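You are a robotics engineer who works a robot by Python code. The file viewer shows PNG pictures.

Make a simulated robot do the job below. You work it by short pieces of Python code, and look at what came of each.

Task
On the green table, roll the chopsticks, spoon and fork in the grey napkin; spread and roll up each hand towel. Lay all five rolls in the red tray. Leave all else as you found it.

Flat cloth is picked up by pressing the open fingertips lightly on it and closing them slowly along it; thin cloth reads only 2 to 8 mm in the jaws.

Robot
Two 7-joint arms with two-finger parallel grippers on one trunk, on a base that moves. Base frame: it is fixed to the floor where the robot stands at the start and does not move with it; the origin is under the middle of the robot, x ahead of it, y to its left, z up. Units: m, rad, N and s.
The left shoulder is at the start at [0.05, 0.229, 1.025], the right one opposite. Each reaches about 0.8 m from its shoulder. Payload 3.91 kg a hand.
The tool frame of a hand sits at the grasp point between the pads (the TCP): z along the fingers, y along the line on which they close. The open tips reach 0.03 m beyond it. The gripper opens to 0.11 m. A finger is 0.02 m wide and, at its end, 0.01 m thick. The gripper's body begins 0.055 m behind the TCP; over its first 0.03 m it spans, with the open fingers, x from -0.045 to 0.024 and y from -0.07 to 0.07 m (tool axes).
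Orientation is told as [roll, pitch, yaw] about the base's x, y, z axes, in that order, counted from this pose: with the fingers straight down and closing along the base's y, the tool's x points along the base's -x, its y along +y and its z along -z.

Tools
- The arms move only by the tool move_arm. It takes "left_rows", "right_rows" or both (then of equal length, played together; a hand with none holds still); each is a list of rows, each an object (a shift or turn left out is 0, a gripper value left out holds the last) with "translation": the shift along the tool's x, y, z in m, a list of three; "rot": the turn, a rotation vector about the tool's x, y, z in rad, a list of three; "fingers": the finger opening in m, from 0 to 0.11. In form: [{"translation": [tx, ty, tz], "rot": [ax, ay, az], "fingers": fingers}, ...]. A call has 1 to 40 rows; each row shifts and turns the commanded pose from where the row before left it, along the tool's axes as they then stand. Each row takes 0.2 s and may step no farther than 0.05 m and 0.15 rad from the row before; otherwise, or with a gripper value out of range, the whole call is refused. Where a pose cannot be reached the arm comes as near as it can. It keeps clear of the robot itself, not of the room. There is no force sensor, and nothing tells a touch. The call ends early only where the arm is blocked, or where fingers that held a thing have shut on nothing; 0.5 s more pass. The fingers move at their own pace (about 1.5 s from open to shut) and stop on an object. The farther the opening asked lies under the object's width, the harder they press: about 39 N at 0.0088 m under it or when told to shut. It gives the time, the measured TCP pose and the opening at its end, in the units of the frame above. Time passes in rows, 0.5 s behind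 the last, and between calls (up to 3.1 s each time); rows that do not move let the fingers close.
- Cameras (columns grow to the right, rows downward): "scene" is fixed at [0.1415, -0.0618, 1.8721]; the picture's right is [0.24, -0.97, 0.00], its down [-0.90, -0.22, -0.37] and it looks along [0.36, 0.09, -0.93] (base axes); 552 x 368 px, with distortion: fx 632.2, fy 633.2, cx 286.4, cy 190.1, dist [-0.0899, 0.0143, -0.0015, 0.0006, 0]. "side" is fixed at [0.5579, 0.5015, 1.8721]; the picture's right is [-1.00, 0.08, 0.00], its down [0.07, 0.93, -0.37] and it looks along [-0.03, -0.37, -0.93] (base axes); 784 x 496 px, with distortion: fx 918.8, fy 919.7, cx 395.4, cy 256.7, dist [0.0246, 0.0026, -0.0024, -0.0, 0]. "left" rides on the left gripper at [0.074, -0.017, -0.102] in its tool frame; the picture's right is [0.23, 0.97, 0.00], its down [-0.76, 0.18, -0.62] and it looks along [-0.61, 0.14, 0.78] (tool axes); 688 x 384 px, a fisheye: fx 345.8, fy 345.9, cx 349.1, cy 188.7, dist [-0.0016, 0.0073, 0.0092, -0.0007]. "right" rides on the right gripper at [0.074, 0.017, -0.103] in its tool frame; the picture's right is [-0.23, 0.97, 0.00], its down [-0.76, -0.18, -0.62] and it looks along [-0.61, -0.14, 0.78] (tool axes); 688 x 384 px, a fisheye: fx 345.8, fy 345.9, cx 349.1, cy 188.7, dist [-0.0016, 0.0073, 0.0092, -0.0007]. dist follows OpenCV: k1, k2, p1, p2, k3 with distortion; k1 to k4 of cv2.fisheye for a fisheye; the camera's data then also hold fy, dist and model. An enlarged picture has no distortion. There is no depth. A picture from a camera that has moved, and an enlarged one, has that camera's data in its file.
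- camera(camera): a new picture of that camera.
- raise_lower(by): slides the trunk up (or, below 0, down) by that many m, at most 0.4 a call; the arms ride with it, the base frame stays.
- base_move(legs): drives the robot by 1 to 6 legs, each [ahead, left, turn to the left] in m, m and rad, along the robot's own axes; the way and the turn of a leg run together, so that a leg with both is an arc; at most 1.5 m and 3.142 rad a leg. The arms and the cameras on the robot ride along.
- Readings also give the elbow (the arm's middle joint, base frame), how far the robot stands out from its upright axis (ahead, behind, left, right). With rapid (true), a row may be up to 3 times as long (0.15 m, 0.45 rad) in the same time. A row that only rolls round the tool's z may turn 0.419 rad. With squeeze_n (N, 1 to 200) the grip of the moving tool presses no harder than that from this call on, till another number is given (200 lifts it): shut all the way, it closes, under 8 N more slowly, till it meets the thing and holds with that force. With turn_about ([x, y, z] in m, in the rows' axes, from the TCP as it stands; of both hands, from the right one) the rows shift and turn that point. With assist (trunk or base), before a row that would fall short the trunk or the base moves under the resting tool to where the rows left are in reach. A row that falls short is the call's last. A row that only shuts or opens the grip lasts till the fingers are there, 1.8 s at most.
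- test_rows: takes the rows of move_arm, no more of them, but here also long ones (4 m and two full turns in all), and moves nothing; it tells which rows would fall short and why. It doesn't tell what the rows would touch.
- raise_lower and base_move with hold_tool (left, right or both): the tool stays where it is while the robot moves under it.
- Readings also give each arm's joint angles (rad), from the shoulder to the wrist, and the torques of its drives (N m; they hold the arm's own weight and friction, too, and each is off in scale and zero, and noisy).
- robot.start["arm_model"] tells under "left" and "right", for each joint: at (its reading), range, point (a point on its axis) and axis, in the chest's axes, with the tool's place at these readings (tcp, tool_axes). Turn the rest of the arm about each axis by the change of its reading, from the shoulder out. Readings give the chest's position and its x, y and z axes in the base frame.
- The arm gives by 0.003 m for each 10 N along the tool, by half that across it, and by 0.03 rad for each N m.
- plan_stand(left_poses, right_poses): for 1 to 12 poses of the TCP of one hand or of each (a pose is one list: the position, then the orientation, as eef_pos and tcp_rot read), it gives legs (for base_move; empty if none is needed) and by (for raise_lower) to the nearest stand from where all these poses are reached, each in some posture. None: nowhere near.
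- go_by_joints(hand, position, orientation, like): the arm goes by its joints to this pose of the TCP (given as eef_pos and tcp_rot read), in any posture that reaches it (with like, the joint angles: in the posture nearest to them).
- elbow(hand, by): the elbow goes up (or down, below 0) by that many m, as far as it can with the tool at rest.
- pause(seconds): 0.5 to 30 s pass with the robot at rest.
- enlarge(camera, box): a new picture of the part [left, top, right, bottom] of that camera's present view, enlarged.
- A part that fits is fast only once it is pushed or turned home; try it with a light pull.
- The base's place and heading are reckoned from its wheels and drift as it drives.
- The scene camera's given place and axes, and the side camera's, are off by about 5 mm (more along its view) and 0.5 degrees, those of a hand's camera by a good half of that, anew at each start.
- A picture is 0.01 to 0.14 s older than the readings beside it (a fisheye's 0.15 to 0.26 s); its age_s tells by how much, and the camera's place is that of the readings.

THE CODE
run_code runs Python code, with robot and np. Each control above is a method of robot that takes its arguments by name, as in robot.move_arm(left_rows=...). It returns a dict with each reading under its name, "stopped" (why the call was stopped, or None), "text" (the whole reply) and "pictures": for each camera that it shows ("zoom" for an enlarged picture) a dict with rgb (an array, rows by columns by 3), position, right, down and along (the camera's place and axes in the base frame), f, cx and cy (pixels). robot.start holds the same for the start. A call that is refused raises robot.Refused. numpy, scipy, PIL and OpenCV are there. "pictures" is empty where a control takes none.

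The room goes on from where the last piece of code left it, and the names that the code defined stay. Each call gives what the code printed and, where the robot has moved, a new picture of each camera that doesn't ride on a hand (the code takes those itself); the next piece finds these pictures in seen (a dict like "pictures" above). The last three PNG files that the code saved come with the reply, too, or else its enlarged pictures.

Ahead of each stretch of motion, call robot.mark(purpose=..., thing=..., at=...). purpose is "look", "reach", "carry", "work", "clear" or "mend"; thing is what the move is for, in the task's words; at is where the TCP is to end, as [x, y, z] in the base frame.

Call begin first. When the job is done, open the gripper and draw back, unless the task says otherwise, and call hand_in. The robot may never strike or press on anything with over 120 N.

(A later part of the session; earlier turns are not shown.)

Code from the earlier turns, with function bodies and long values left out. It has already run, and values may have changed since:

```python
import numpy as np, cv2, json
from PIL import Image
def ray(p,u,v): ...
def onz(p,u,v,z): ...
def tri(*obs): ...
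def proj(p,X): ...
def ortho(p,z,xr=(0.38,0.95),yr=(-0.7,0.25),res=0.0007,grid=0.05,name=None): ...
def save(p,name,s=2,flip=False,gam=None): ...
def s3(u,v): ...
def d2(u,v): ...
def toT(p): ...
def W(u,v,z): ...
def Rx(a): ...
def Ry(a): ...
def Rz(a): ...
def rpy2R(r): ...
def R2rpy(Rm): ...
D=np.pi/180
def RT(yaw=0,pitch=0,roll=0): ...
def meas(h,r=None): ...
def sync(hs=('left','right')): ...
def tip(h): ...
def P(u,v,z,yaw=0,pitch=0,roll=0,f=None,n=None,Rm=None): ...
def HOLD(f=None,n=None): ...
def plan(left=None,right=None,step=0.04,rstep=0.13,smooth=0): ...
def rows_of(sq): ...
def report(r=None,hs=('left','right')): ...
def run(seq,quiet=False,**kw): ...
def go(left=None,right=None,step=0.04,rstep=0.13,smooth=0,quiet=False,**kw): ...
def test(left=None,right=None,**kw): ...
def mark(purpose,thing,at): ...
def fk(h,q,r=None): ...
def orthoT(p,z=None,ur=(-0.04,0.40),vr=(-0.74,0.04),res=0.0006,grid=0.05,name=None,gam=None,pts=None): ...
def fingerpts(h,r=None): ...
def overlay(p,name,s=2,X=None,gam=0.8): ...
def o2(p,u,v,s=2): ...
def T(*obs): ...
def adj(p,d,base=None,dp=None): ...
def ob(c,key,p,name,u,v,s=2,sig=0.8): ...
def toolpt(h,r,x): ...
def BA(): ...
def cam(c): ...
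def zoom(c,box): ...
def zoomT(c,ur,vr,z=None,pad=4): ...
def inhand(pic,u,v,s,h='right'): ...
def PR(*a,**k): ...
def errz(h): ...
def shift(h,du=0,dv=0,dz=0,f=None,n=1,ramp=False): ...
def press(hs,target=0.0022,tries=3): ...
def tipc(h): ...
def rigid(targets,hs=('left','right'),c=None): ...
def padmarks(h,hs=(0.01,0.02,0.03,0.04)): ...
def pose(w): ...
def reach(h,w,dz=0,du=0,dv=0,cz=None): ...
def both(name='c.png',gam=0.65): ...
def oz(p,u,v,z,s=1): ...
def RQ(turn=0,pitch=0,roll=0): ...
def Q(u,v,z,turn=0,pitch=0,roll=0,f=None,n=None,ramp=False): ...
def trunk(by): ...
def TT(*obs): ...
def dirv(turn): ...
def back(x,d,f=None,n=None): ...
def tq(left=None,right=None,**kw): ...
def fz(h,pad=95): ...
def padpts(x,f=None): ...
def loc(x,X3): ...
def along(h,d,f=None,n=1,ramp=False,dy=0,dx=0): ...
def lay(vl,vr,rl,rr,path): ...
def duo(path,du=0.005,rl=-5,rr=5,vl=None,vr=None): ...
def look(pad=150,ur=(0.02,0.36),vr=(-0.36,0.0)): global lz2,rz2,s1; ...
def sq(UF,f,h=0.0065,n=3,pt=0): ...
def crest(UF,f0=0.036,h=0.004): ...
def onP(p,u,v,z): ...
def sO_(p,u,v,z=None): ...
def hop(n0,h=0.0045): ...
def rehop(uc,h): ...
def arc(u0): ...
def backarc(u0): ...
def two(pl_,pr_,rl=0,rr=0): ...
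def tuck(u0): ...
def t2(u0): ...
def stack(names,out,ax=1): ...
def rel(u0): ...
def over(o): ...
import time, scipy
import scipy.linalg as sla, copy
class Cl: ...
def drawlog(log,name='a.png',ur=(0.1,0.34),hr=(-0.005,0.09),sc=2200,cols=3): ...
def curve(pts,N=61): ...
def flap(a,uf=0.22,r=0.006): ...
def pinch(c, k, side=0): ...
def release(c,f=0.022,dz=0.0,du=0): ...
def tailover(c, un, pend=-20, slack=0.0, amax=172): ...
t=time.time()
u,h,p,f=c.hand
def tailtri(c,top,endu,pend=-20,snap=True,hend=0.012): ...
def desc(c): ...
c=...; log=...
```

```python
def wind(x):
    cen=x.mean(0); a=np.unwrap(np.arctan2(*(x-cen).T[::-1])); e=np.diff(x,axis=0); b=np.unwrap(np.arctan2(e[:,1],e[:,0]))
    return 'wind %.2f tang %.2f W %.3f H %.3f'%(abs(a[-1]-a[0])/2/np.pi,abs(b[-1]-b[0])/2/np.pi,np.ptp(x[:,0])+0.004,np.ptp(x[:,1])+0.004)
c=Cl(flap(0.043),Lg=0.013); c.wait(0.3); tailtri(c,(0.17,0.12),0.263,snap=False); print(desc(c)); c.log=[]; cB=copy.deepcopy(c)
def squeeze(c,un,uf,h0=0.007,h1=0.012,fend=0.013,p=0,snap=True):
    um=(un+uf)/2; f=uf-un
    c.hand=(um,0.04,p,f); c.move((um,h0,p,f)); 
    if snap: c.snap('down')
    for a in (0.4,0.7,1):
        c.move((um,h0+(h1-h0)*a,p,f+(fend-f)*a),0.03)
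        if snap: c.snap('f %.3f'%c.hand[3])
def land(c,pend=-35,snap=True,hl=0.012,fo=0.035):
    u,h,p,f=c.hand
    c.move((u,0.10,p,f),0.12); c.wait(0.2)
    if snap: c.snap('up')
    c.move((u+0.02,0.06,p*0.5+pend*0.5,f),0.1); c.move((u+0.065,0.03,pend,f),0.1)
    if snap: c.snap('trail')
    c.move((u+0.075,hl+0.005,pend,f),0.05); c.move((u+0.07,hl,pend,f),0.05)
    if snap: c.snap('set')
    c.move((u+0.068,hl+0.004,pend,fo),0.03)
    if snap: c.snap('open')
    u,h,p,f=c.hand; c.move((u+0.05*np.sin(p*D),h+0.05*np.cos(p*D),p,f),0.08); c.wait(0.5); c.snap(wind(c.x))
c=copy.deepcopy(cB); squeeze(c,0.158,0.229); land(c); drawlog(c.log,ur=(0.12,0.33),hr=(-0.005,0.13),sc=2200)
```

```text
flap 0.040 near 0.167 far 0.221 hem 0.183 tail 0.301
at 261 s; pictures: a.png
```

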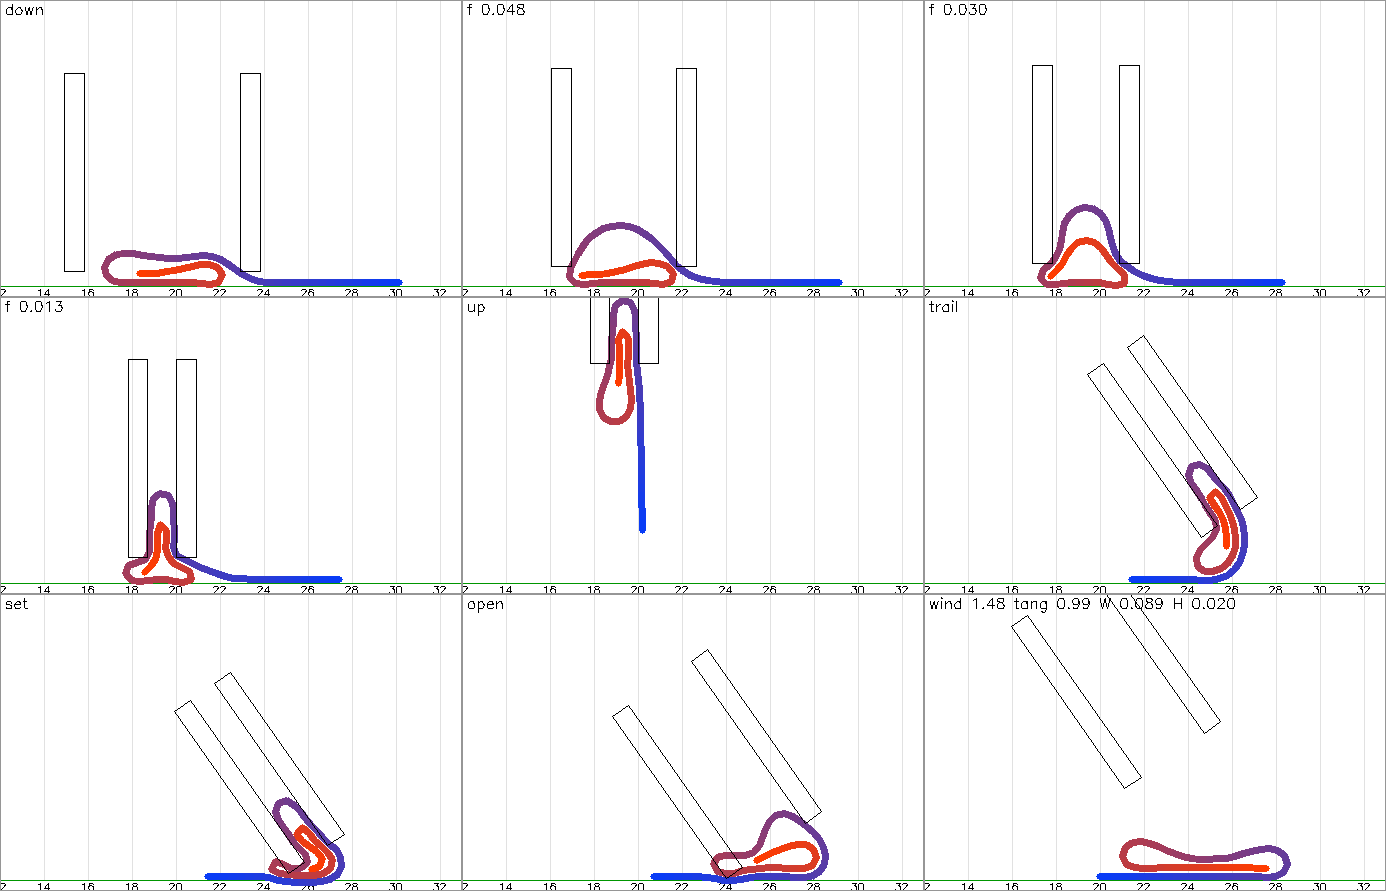

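```python
def land2(c,pend=-35,snap=True,hrev=0.034,back_=0.022,hl=0.02,fo=0.026,trail=0.05):
    u,h,p,f=c.hand
    c.move((u,0.10,p,f),0.12); c.wait(0.2)
    c.move((u+0.015,0.07,p*0.5+pend*0.5,f),0.1); c.move((u+trail,hrev,pend,f),0.1)
    if snap: c.snap('trail')
    u+=trail
    c.move((u-back_*0.55,(hrev+hl)/2+0.002,pend,f),0.05); c.move((u-back_,hl,pend,f),0.05)
    if snap: c.snap('set')
    c.move((u-back_,hl+0.003,pend,fo),0.03)
    if snap: c.snap('open')
    u,h,p,f=c.hand; c.move((u+0.05*np.sin(p*D),h+0.05*np.cos(p*D),p,f),0.08); c.wait(0.5); c.snap(wind(c.x))
cS=copy.deepcopy(cB); squeeze(cS,0.158,0.229,snap=False); log=[]
for kw in (dict(),dict(back_=0.03,hl=0.022),dict(pend=-20,back_=0.03,hl=0.022),dict(pend=-50,back_=0.025,hl=0.025)):
    c=copy.deepcopy(cS); land2(c,**kw); log+=c.log
drawlog(log,ur=(0.15,0.3),hr=(-0.005,0.08),sc=2400,cols=4)
```

```text
at 261 s; pictures: a.png
```

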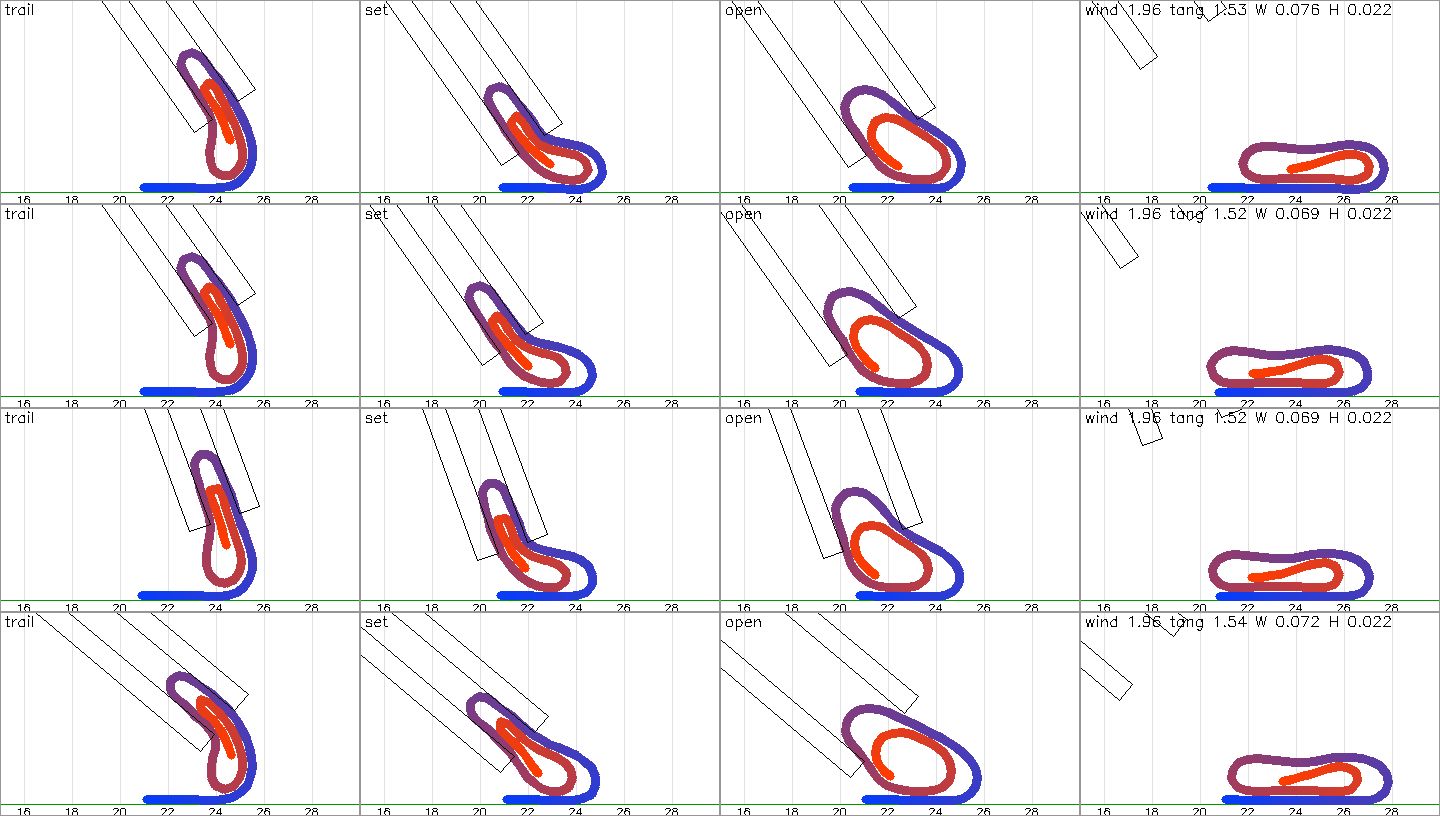

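```python
def spiral(r0,tail=0.0,t=0.0042):
    th=np.linspace(0,40,4000); r=r0+t*th/2/np.pi; s=np.r_[0,np.cumsum(r[1:]*np.diff(th))]; k=np.searchsorted(s,0.24-tail)
    th=th[:k]; r=r[:k]; a=-(th-th[-1])-np.pi/2
    p=np.c_[0.22+r*np.cos(a),r[-1]+0.002+r*np.sin(a)]
    return curve(np.vstack([p,p[-1]+[-0.1,0]]))
log=[]
for r0 in (0.005,0.008,0.011,0.014):
    for tail in (0.0,0.015,0.04,0.08):
        c=Cl(spiral(r0,tail),Lg=0.013); c.wait(2.0); log.append((c.x,None,'r%.3f t%.3f '%(r0,tail)+wind(c.x)[:19]))
drawlog(log,ur=(0.13,0.31),hr=(-0.005,0.06),sc=2000,cols=4)
```

```text
at 261 s; pictures: a.png
```

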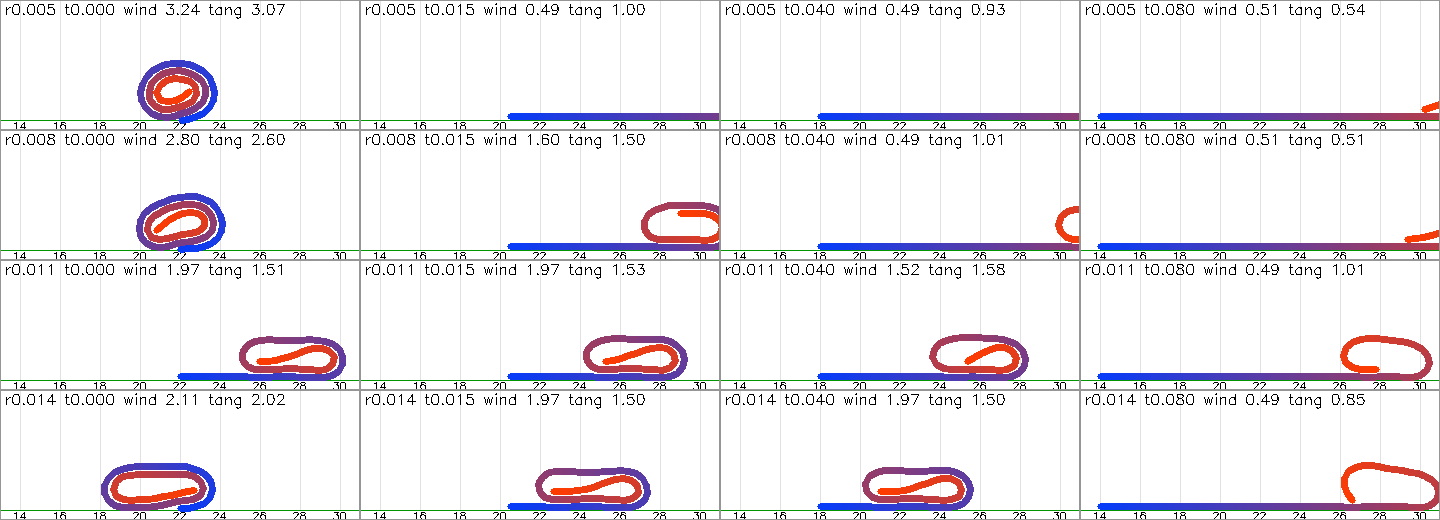

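```python
def hold0(s1,u=0.24,h=0.06,Lg=0.013,**kw):
    # towel hanging from a mountain pinch at s1 from the hem; hem side toward robot; tail lying toward robot
    k=int(round(s1/0.004)); ds=0.004
    pts=[[u-0.0025,h+0.0085-(k-1)*ds],[u-0.0025,h+0.0085],[u,h+0.0116],[u+0.0025,h+0.0085],[u+0.0025,0.012],[u,0.005],[u-0.008,0.002],[u-0.1,0.002]]
    c=Cl(curve(pts),Lg=Lg,**kw); c.pin=(np.array([k-1,k,k+1]),np.array([[-0.0025,0.0085],[0,0.0116],[0.0025,0.0085]])); c.hand=(u,h,0,0.009); c.wait(0.5); return c
def up(c,d=0.045):
    u,h,p,f=c.hand; c.move((u+d*np.sin(p*D),h+d*np.cos(p*D),p,f),0.08); c.wait(0.8)
log=[]
for s1,h0,du,p in ((0.044,0.042,0.04,-30),(0.044,0.045,0.045,-30),(0.052,0.05,0.05,-30),(0.036,0.038,0.036,-30)):
    c=hold0(s1,h=h0); c.snap('start')
    c.move((0.24-du*0.4,h0-0.012,p*0.4,0.009),0.05); c.snap('plant')
    c.move((0.24-du,0.014,p,0.009),0.05); c.snap('end')
    release(c,0.018,dz=0.003); up(c); c.snap(wind(c.x)[9:]); log+=c.log
drawlog(log,ur=(0.14,0.3),hr=(-0.005,0.07),sc=2400,cols=4)
```

```text
at 261 s; pictures: a.png
```

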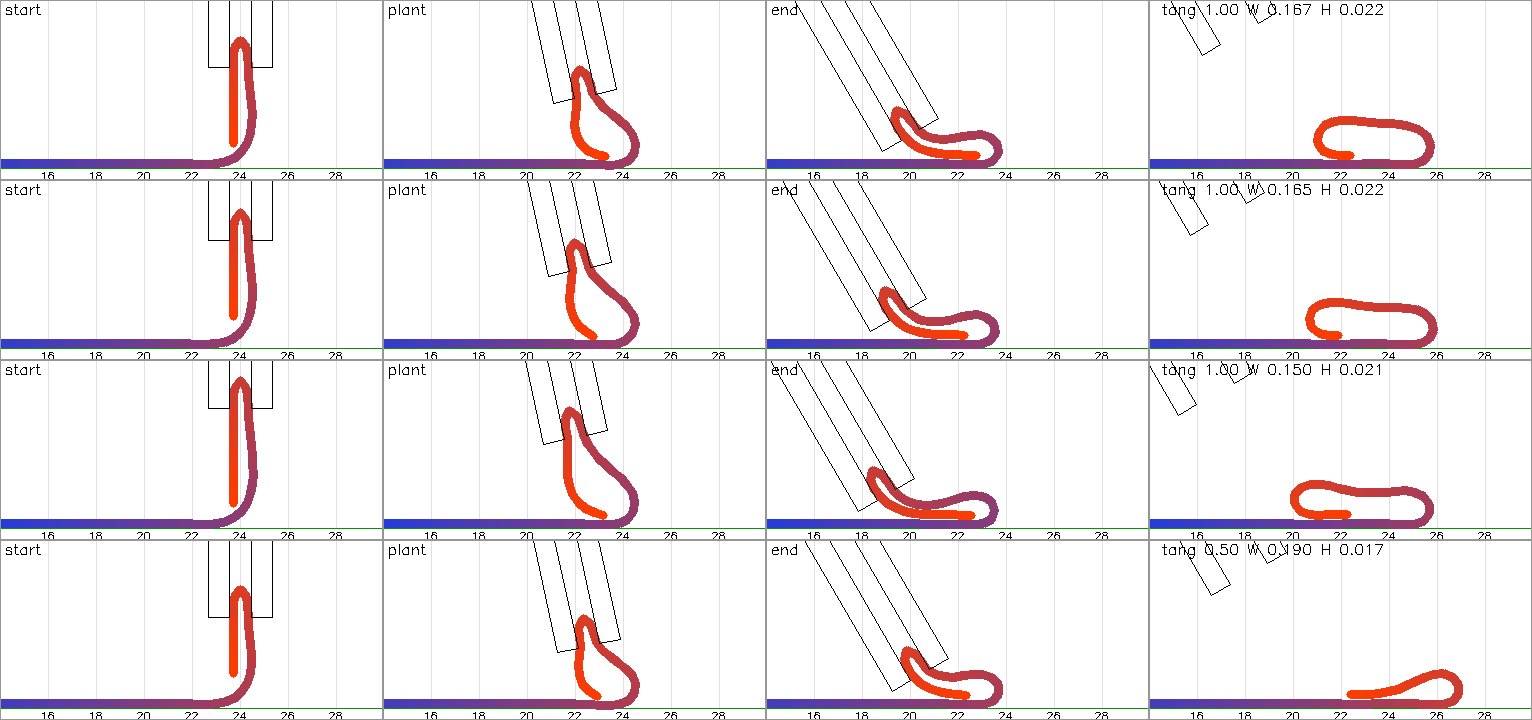

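```python
def mkB(a=0.043,Lg=0.013,top=0.125,endu=None,**kw):
    c=Cl(flap(a),Lg=Lg,**kw); c.wait(0.3); d=a-0.043
    tailtri(c,(0.17-d,top-2*d),(0.265 if endu is None else endu)-3*d,snap=False); c.log=[]; return c
cB=mkB(); print(desc(cB))
def fpose(ufar,hfar,p,f):
    # far finger's inner tip corner at (ufar,hfar)
    return (ufar-f/2*np.cos(p*D),hfar+f/2*np.sin(p*D),p,f)
def endgrip(c,uf0,uf1,f0,p,hf0=0.0055,hf1=0.007,fend=0.013,snap=True):
    hx=0.009*np.sin(max(p,0)*D)
    h=fpose(uf0,hf0+hx,p,f0); c.hand=(h[0],h[1]+0.03,p,f0); c.move(h)
    if snap: c.snap('down')
    for a in (0.5,1):
        c.move(fpose(uf0+(uf1-uf0)*a,hf0+hx+(hf1-hf0)*a,p,f0+(fend-f0)*a),0.03)
        if snap: c.snap('f %.3f'%c.hand[3])
    u,h,p,f=c.hand; c.move((u,0.07,0,f),0.1); c.wait(0.2)
    if snap: c.snap('up')
log=[]
for args in ((0.228,0.21,0.04,8),(0.228,0.205,0.05,5),(0.226,0.215,0.035,10),(0.228,0.205,0.04,35),(0.228,0.20,0.045,20)):
    c=copy.deepcopy(cB); endgrip(c,*args); log+=c.log
drawlog(log,ur=(0.14,0.3),hr=(-0.005,0.10),sc=2200,cols=4)
```

```text
flap 0.040 near 0.168 far 0.222 hem 0.186 tail 0.303
at 261 s; pictures: a.png
```

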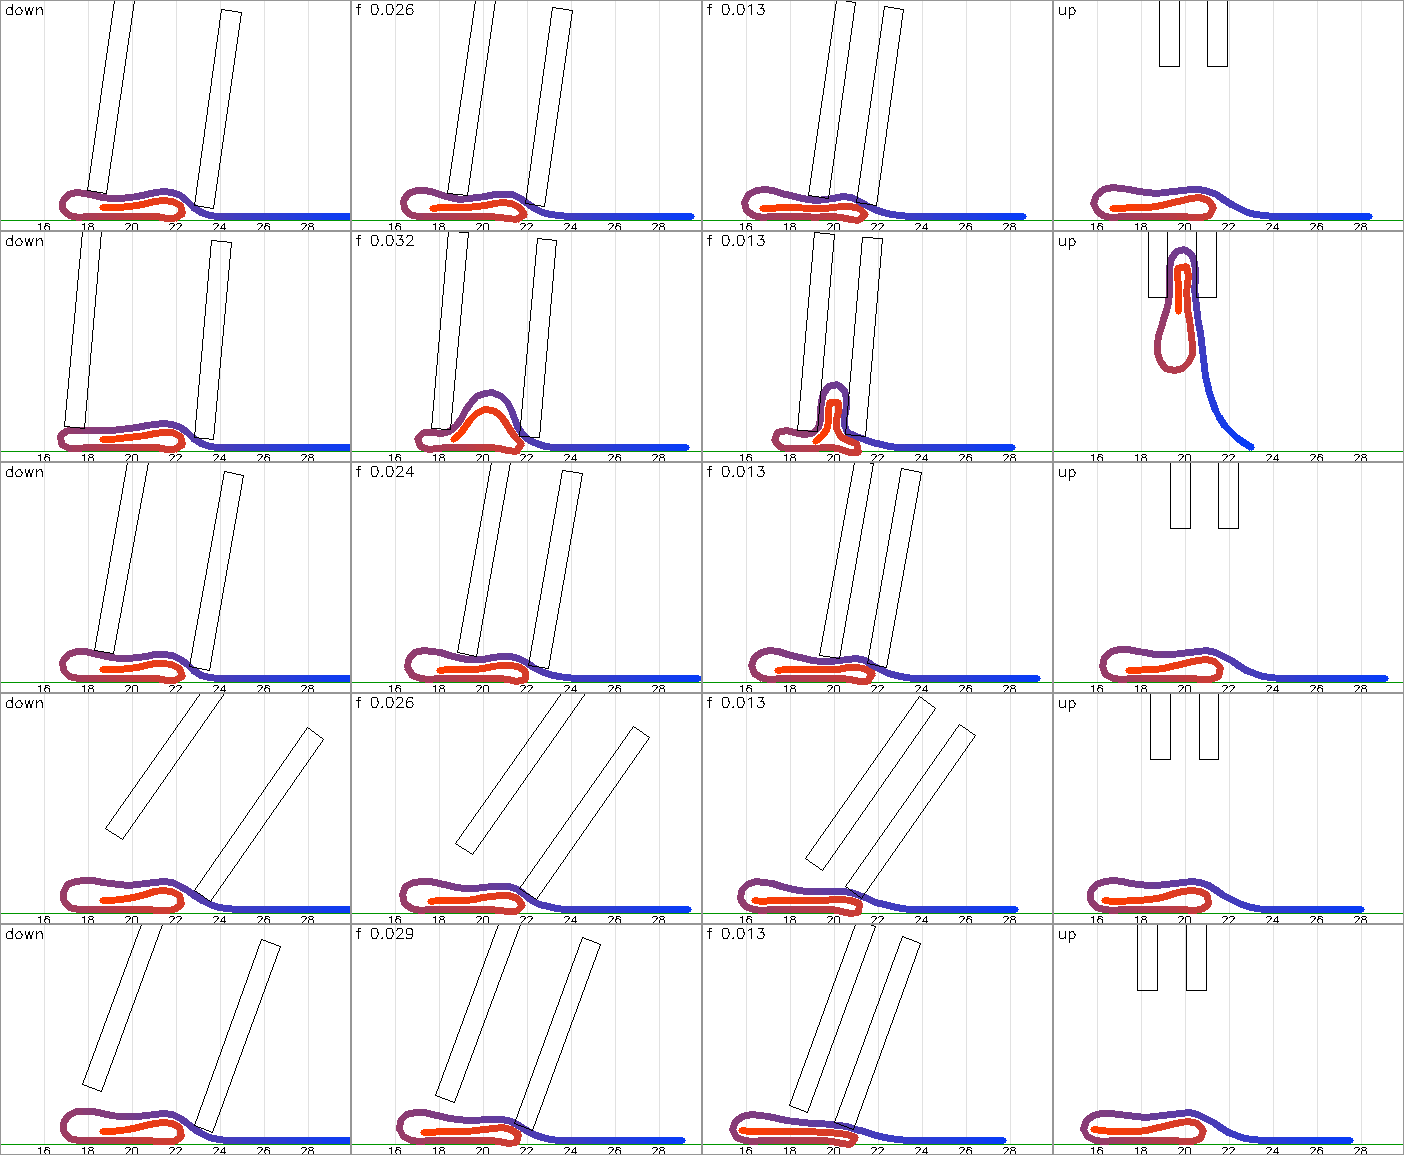

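```python
def stroke(c,u0,u1,h,p=0,f=0.002,snap=True,h1=None):
    c.hand=(u0+0.01,0.035,p,f); c.move((u0,h,p,f)); 
    if snap: c.snap('down')
    c.move(((u0+u1)/2,h if h1 is None else (h+h1)/2,p,f))
    if snap: c.snap('mid')
    c.move((u1,h if h1 is None else h1,p,f))
    if snap: c.snap('end')
    c.move((u1,0.04,p,f)); c.wait(0.6)
    if snap: c.snap(wind(c.x)[:19]+' %.3f'%(c.x[-1,0]))
cB2=mkB(0.038,top=0.125); print(desc(cB2))
log=[]
for cb,args in ((cB,(0.235,0.165,0.014)),(cB,(0.235,0.15,0.016)),(cB,(0.235,0.15,0.012)),(cB2,(0.235,0.16,0.015)),(cB2,(0.245,0.14,0.015))):
    c=copy.deepcopy(cb); stroke(c,*args); log+=c.log
drawlog(log,ur=(0.11,0.31),hr=(-0.005,0.06),sc=2000,cols=4)
```

```text
flap 0.032 near 0.174 far 0.225 hem 0.198 tail 0.319
at 261 s; pictures: a.png
```

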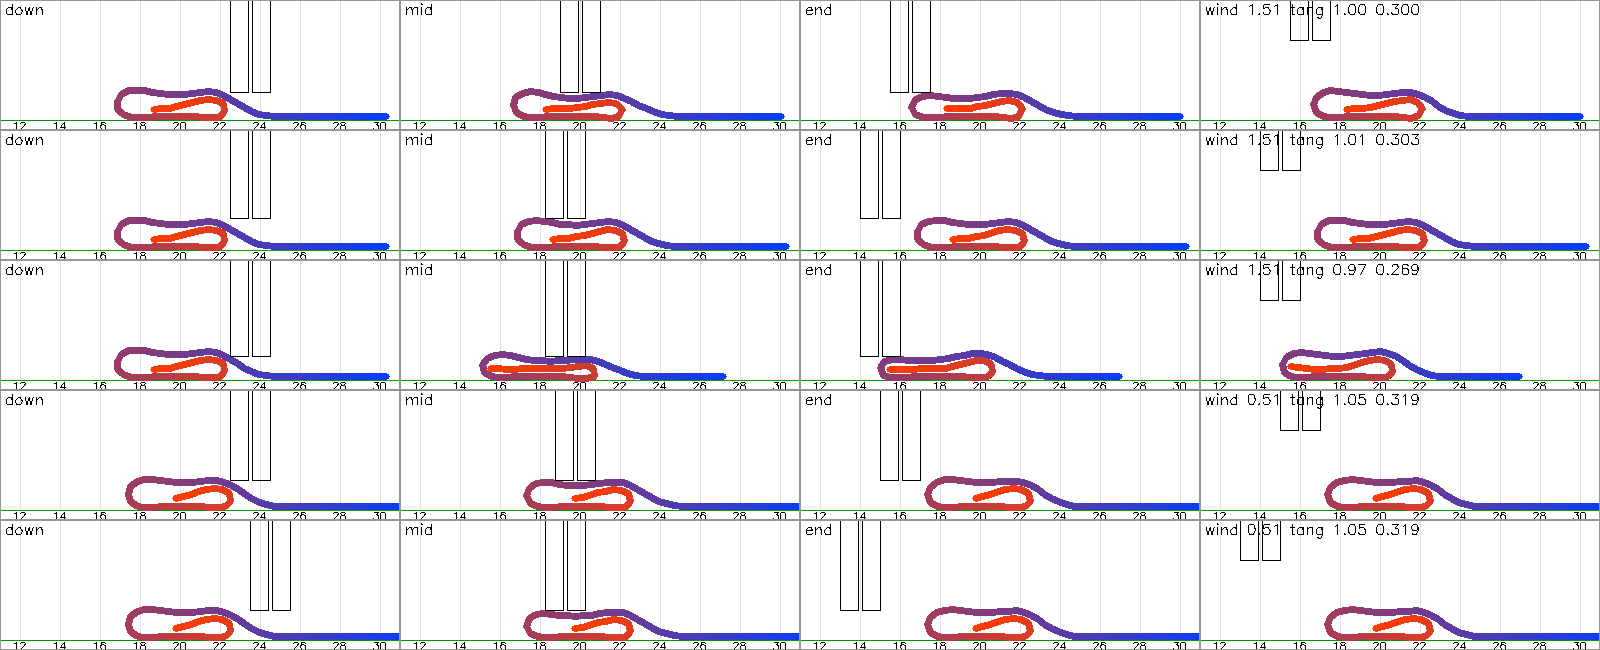

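```python
def tailp(c,path,pend=-20):
    k=c.N-1-4; pinch(c,k); u0=c.hand[0]; f=c.hand[3]; ut,ht=path[0]
    c.move((u0+(ut-u0)*0.45,ht*0.6,pend*0.6,f),0.15)
    for i,(u,h) in enumerate(path):
        c.move((u,h,pend,f),0.12)
        if i in(0,2): c.snap('')
    release(c); c.move((u,0.05,pend,0.022),0.1); c.wait(0.2)
log=[]; t=time.time()
for a,path in ((0.043,[(0.165,0.125),(0.185,0.122),(0.235,0.072),(0.262,0.012)]),
             (0.043,[(0.168,0.133),(0.19,0.13),(0.238,0.076),(0.268,0.012)]),
             (0.043,[(0.172,0.141),(0.195,0.137),(0.243,0.08),(0.274,0.012)]),
             (0.043,[(0.168,0.128),(0.21,0.125),(0.255,0.08),(0.28,0.012)]),
             (0.048,[(0.168,0.128),(0.19,0.125),(0.235,0.072),(0.262,0.012)])):
    c=Cl(flap(a),Lg=0.013); c.wait(0.3); tailp(c,path); c.snap(desc(c)); log+=c.log
print(time.time()-t)
drawlog(log,ur=(0.1,0.35),hr=(-0.005,0.09),sc=2000)
```

```text
10.850109100341797
at 261 s; pictures: a.png
```

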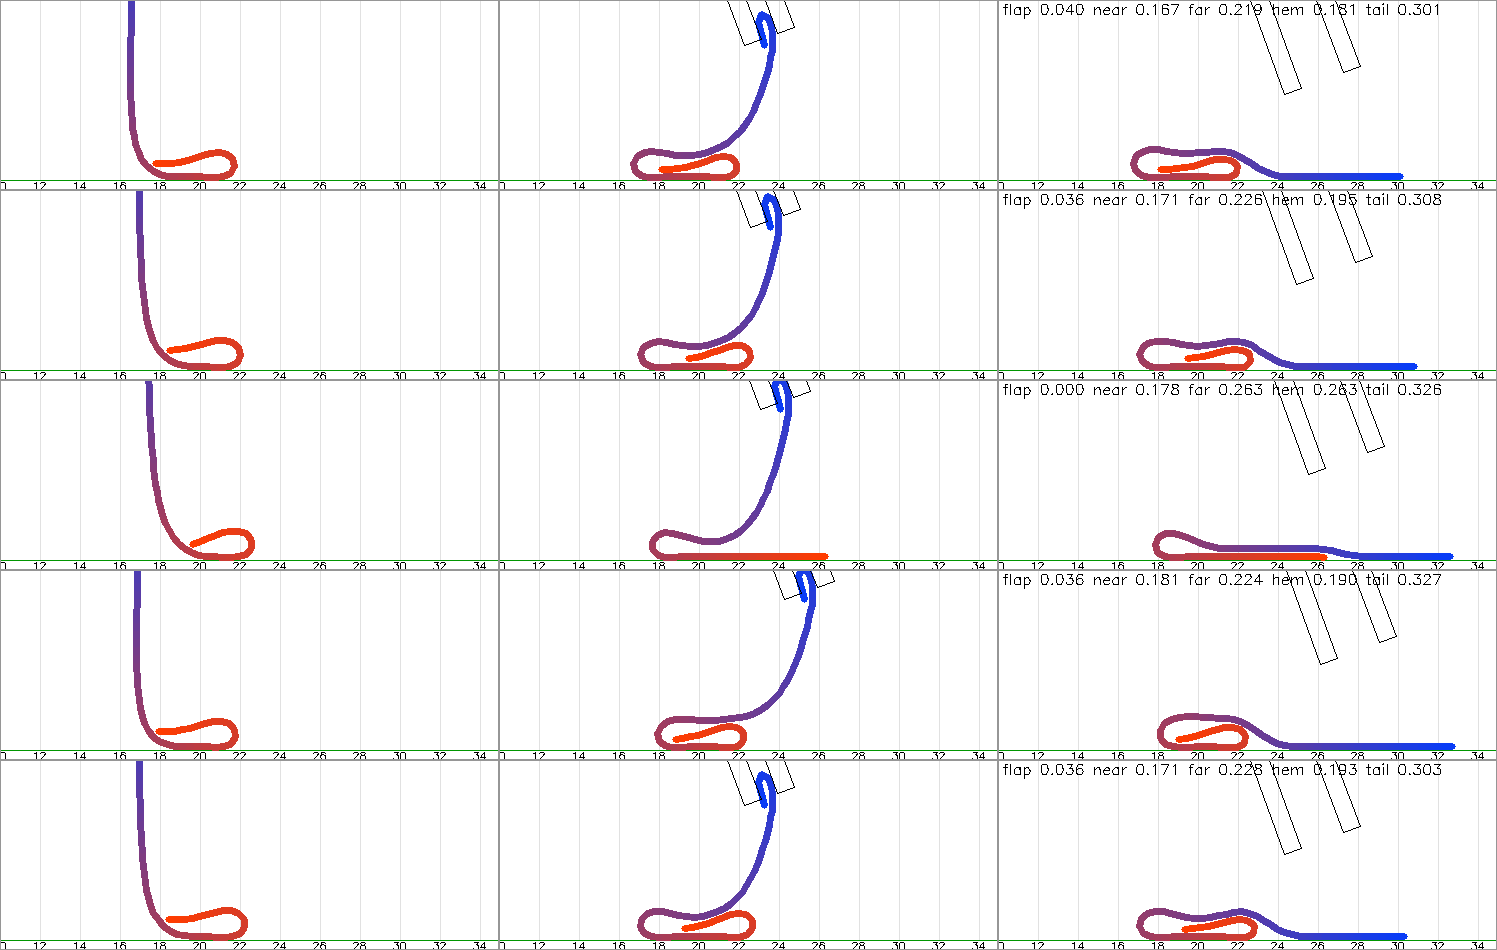

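```python
def mkT(a,Lg=0.013,dh=0,de=0,**kw):
    c=Cl(flap(a),Lg=Lg,**kw); c.wait(0.3); d=a-0.043
    tailp(c,[(0.168-d,0.126-2*d+dh),(0.205-d,0.123-2*d+dh),(0.25-2*d+de/2,0.078-d),(0.274-3*d+de,0.012)]); c.log=[]; return c
def ends(c):
    x=c.x; k=np.argmax(x[:22,0]); return x[:45,0].min()-0.002,x[k,0]+0.002
log=[]; t=time.time(); CT={}
for a in (0.046,0.05,0.054,0.058):
    c=mkT(a); CT[a]=copy.deepcopy(c); c.snap(desc(c)); un,uf=ends(c)
    squeeze(c,un-0.004,uf+0.004,h0=0.007,h1=0.009,snap=False); c.snap(''); land2(c,pend=-35,back_=0.028,hl=0.022,hrev=0.037); del c.log[2]; log+=c.log
print(time.time()-t)
drawlog(log,ur=(0.13,0.31),hr=(-0.005,0.07),sc=1900,cols=5)
```

```text
14.778054475784302
at 261 s; pictures: a.png
```

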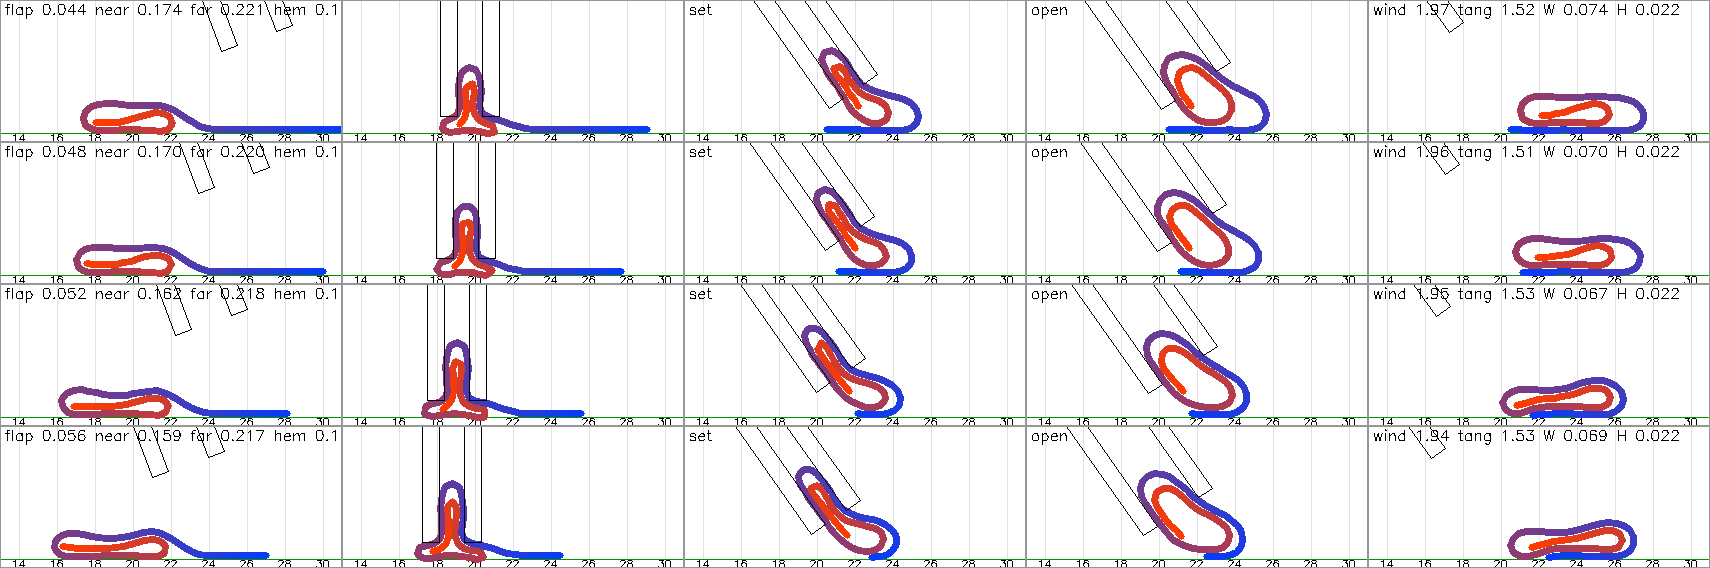

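```python
def sq(c,p=0,h0=0.007,h1=0.009,m=0.004,fend=0.013):
    un,uf=ends(c); squeeze(c,un-m,uf+m,h0=h0,h1=h1,p=p,fend=fend,snap=False)
def path(c,rows,u0=0,sp=0.07):
    for r in rows:
        c.move((u0+r[0],r[1],r[2],c.hand[3] if r[3] is None else r[3]),sp)
        if len(r)>4: c.snap(r[4])
SQ={}
for a in (0.042,0.046):
    c=mkT(a); print(desc(c)); sq(c); u=c.hand[0]; path(c,[(0,0.115,0,None)],u,0.12); c.wait(0.2); SQ[a]=c
log=[]
for a,rows in ((0.046,[(0.02,0.075,0,None),(0.055,0.034,0,None),(0.07,0.022,0,None,'low'),(0.055,0.026,-15,None),(0.035,0.02,-35,None,'tip'),(0.031,0.023,-35,0.028,'open'),(-0.005,0.016,-20,0.034),(-0.03,0.018,-5,0.034,'push'),(-0.035,0.06,0,0.034)]),
               (0.046,[(0.02,0.075,10,None),(0.055,0.034,10,None),(0.075,0.016,10,None,'low'),(0.055,0.022,-10,None),(0.035,0.018,-35,None,'tip'),(0.031,0.021,-35,0.028,'open'),(-0.005,0.016,-20,0.034),(-0.03,0.018,-5,0.034,'push'),(-0.035,0.06,0,0.034)]),
               (0.042,[(0.02,0.075,0,None),(0.055,0.034,0,None),(0.07,0.02,0,None,'low'),(0.055,0.024,-15,None),(0.035,0.018,-35,None,'tip'),(0.031,0.021,-35,0.028,'open'),(-0.005,0.016,-20,0.034),(-0.03,0.018,-5,0.034,'push'),(-0.035,0.06,0,0.034)])):
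    c=copy.deepcopy(SQ[a]); c.log=[]; path(c,rows,c.hand[0]); c.wait(0.8); c.snap(wind(c.x)); log+=c.log
drawlog(log,ur=(0.14,0.31),hr=(-0.005,0.07),sc=2000,cols=5)
```

```text
flap 0.040 near 0.178 far 0.222 hem 0.187 tail 0.322
flap 0.044 near 0.174 far 0.221 hem 0.180 tail 0.311
at 261 s; pictures: a.png
```

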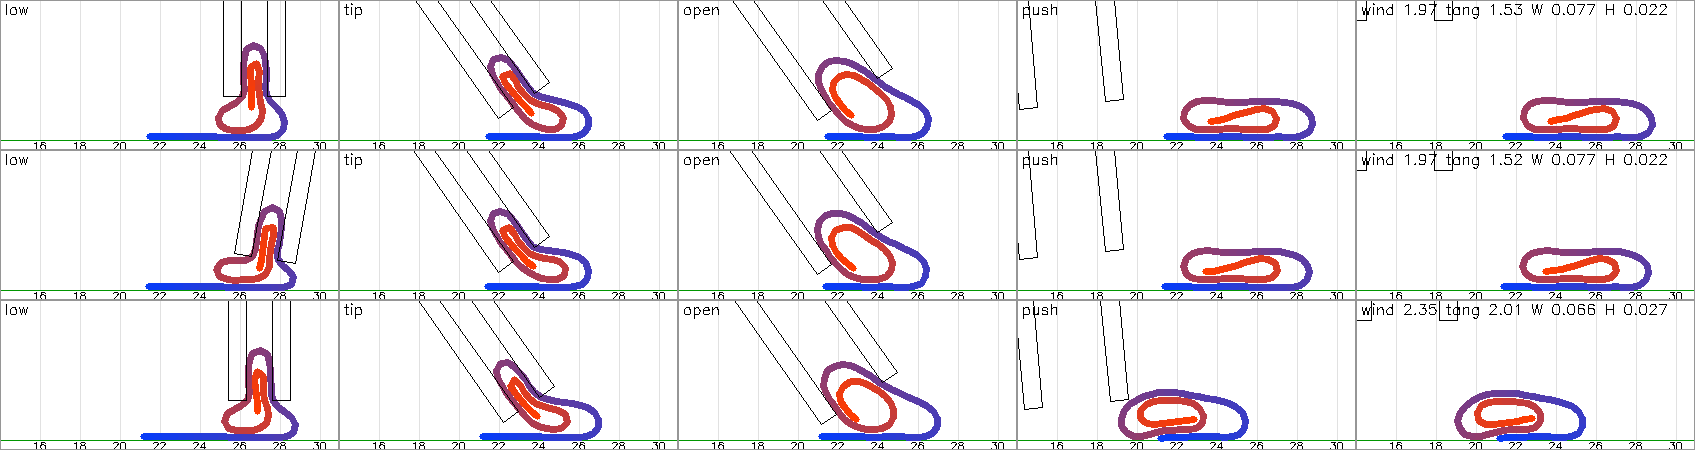

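```python
log=[]
def R1(tip=0.03,ht=0.016,hl=0.022,pt=-35,hp=0.015):
    u=0.09
    return [(0.02,0.06,0,None),(0.04,0.038,0,None),(u,hl,0,None,'low'),(u-tip*0.5,hl-0.001,pt/2,None),(u-tip,ht,pt,None,'tip'),(u-tip-0.004,ht+0.003,pt,0.028,'open'),(u-tip-0.035,hp,-15,0.036,'mid'),(u-tip-0.07,hp+0.002,-5,0.036,'push'),(u-tip-0.075,0.06,0,0.036)]
for a,rows in ((0.046,R1()),(0.046,R1(0.024,0.014,0.018)),(0.042,R1(0.026,0.014,0.019)),(0.042,R1(0.022,0.012,0.016,-40,0.013))):
    c=copy.deepcopy(SQ[a]); c.log=[]; path(c,rows,c.hand[0]); c.wait(0.8); c.snap(wind(c.x)[:10]+wind(c.x)[20:]); log+=c.log
drawlog(log,ur=(0.18,0.32),hr=(-0.005,0.065),sc=2000,cols=6)
```

```text
at 261 s; pictures: a.png
```

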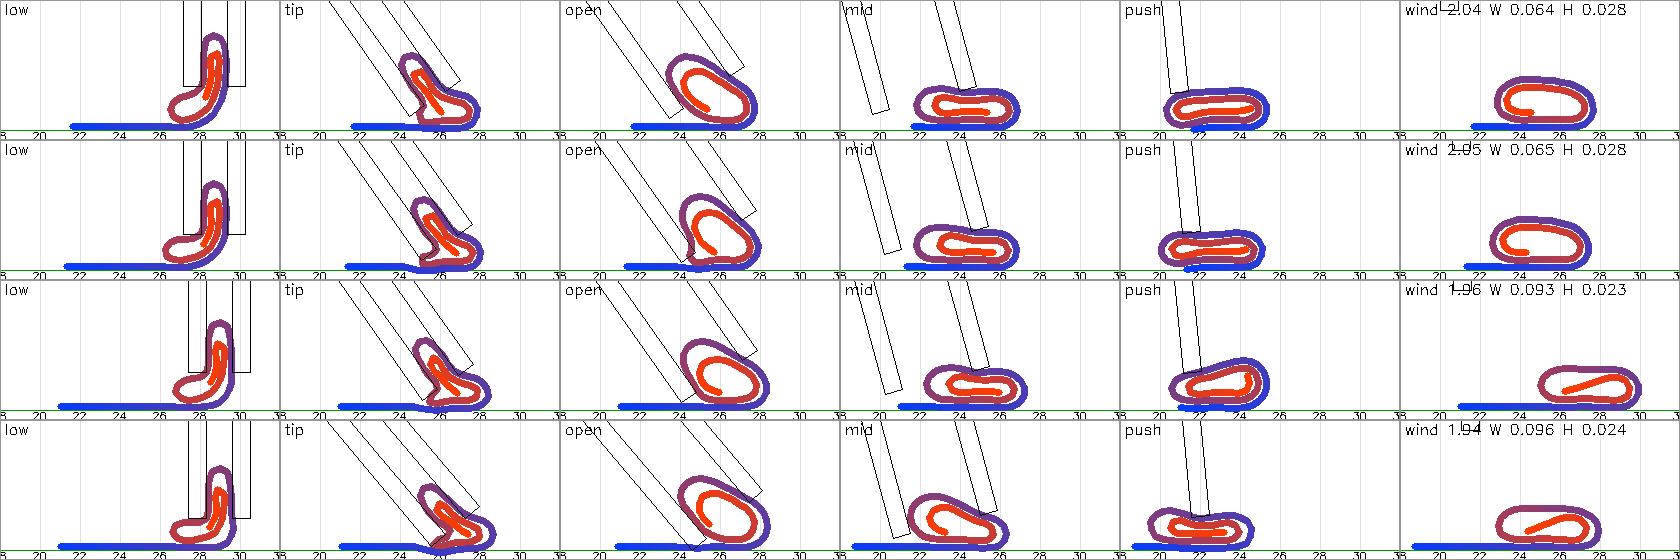

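```python
log=[]
def flat(uf=0.264,**kw): return Cl(curve([[uf,0.002],[0.1,0.002]]),**kw)
for e,ht in ((0.062,0.036),(0.07,0.04),(0.078,0.044)):
    c=flat(Lg=0.013); c.wait(0.1); pinch(c,4); u=c.hand[0]
    path(c,[(-e*0.2,ht*0.6,-5,None),(-e*0.5,ht,-10,None,'top'),(-e*0.8,ht*0.62,-15,None),(-e,0.011,-15,None,'end')],u,0.1); release(c,0.022,dz=0.004); up(c); 
    k=np.argmax(c.x[:22,0]); c.snap('e %.3f far %.3f hem %.3f near %.3f'%(e,c.x[k,0]+.002,c.x[0,0],c.x[-1,0])); log+=c.log
drawlog(log,ur=(0.12,0.3),hr=(-0.005,0.07),sc=2400,cols=3)
VL,VR=-0.090,-0.257
unf=[(0.262,0.065,-22,None,2),(0.215,0.10,-30,None,2),(0.165,0.11,-28,None,2),(0.11,0.07,-20,None,2),(0.068,0.03,-14,None,2),(0.05,0.008,-12,None,2)]
L,Rr=duo(unf,rl=0,rr=0); r=tq(L,Rr)
```

```text
13 every row is in reach
at 261 s; pictures: scene, side, a.png
```

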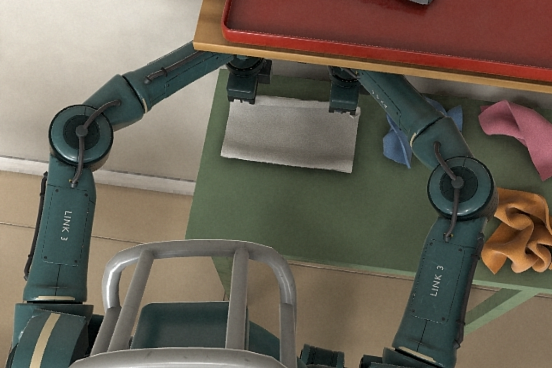

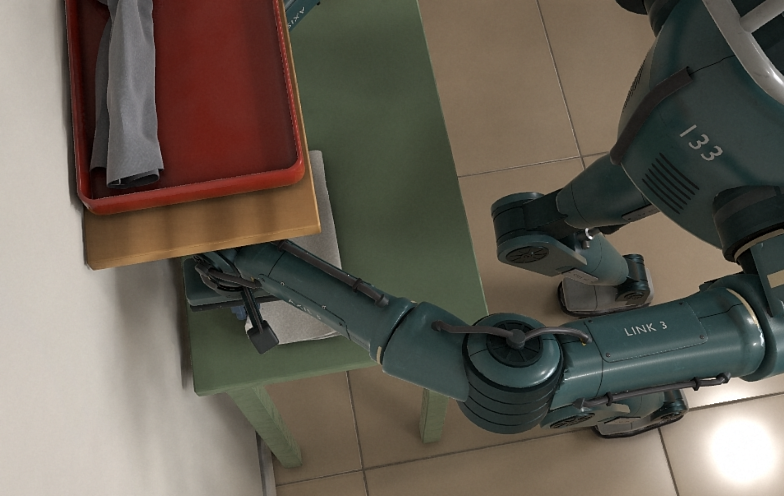

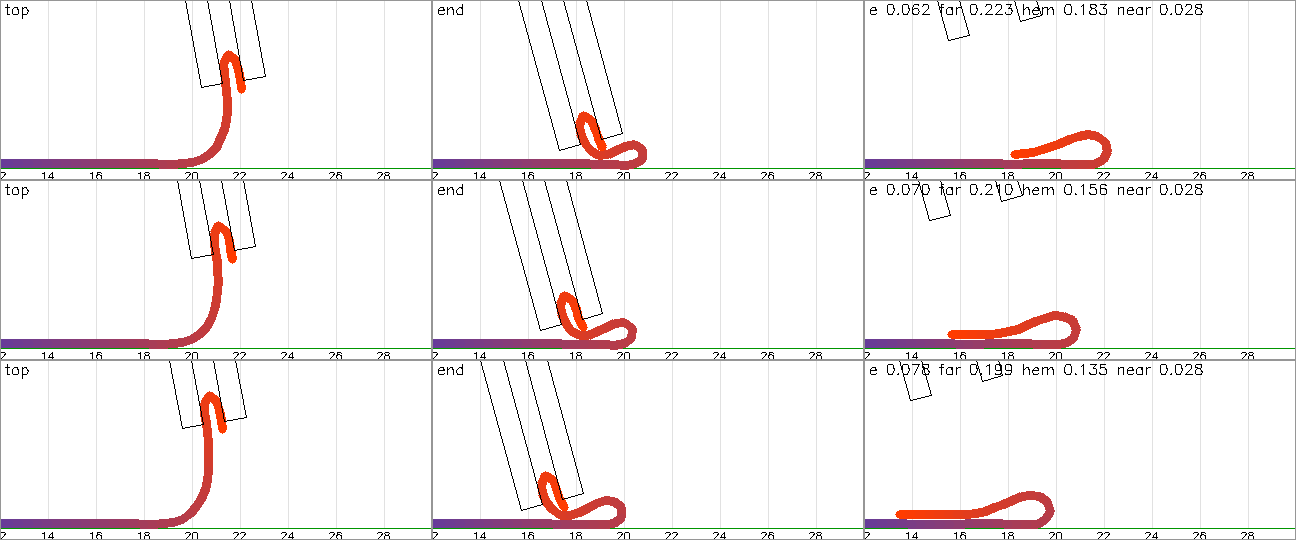

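```python
def clr(x):
    c=toT(x['p']-0.19*x['R'][:,2]); return round(float(np.hypot(max(0,0.186-c[0]),max(0,1.12-c[2]))-0.045),3)
unf=[(0.268,0.058,-17,None,2),(0.22,0.098,-25,None,2),(0.165,0.108,-25,None,2),(0.11,0.068,-18,None,2),(0.07,0.028,-13,None,2),(0.053,0.008,-12,None,2)]
L,Rr=duo(unf,rl=0,rr=0); print([clr(x) for x in L])
mark('mend','white hand towel',L[-1]); go(L,Rr,smooth=1,quiet=True)
rel=[(0.052,0.009,-12,0.024,2),(0.054,0.03,-10,0.031,1),(0.10,0.048,-6,0.031,2),(0.17,0.048,-2,0.031,2),(0.235,0.04,0,0.031,2)]
L,Rr=duo(rel,rl=0,rr=0); mark('reach','white hand towel',L[-1]); go(L,Rr,squeeze_n=200)
look(170,ur=(0.0,0.34))
```

```text
[0.024, 0.026, 0.073, 0.111, 0.146, 0.167]
left tip [ 0.2343 -0.0889  0.8223] err mm [-0.8  1.1 -0.7] rot err [ 0.002 -0.001 -0.001] open 0.0312 q [1.82, 0.24, -1.94, 1.22, 1.91, -1.38, -0.67] tq [17.27, 0.44, 5.52, -1.99, -0.14, 0.01, 0.02] elb [0.0355 0.1301 1.0931]
right tip [ 0.2398 -0.2571  0.8204] err mm [-0.2 -0.  -0.4] rot err [-0.003 -0.     0.005] open 0.0312 q [1.86, 0.31, -2.02, 1.25, -1.19, 1.34, -0.74] tq [15.87, 1.07, 4.97, -1.48, -0.15, -0.1, -0.14] elb [ 0.0274 -0.4607  1.1031]
t 266.7 stopped None chest z 1.0254
at 267 s; pictures: scene, side, a.png, b.png, c.png
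```

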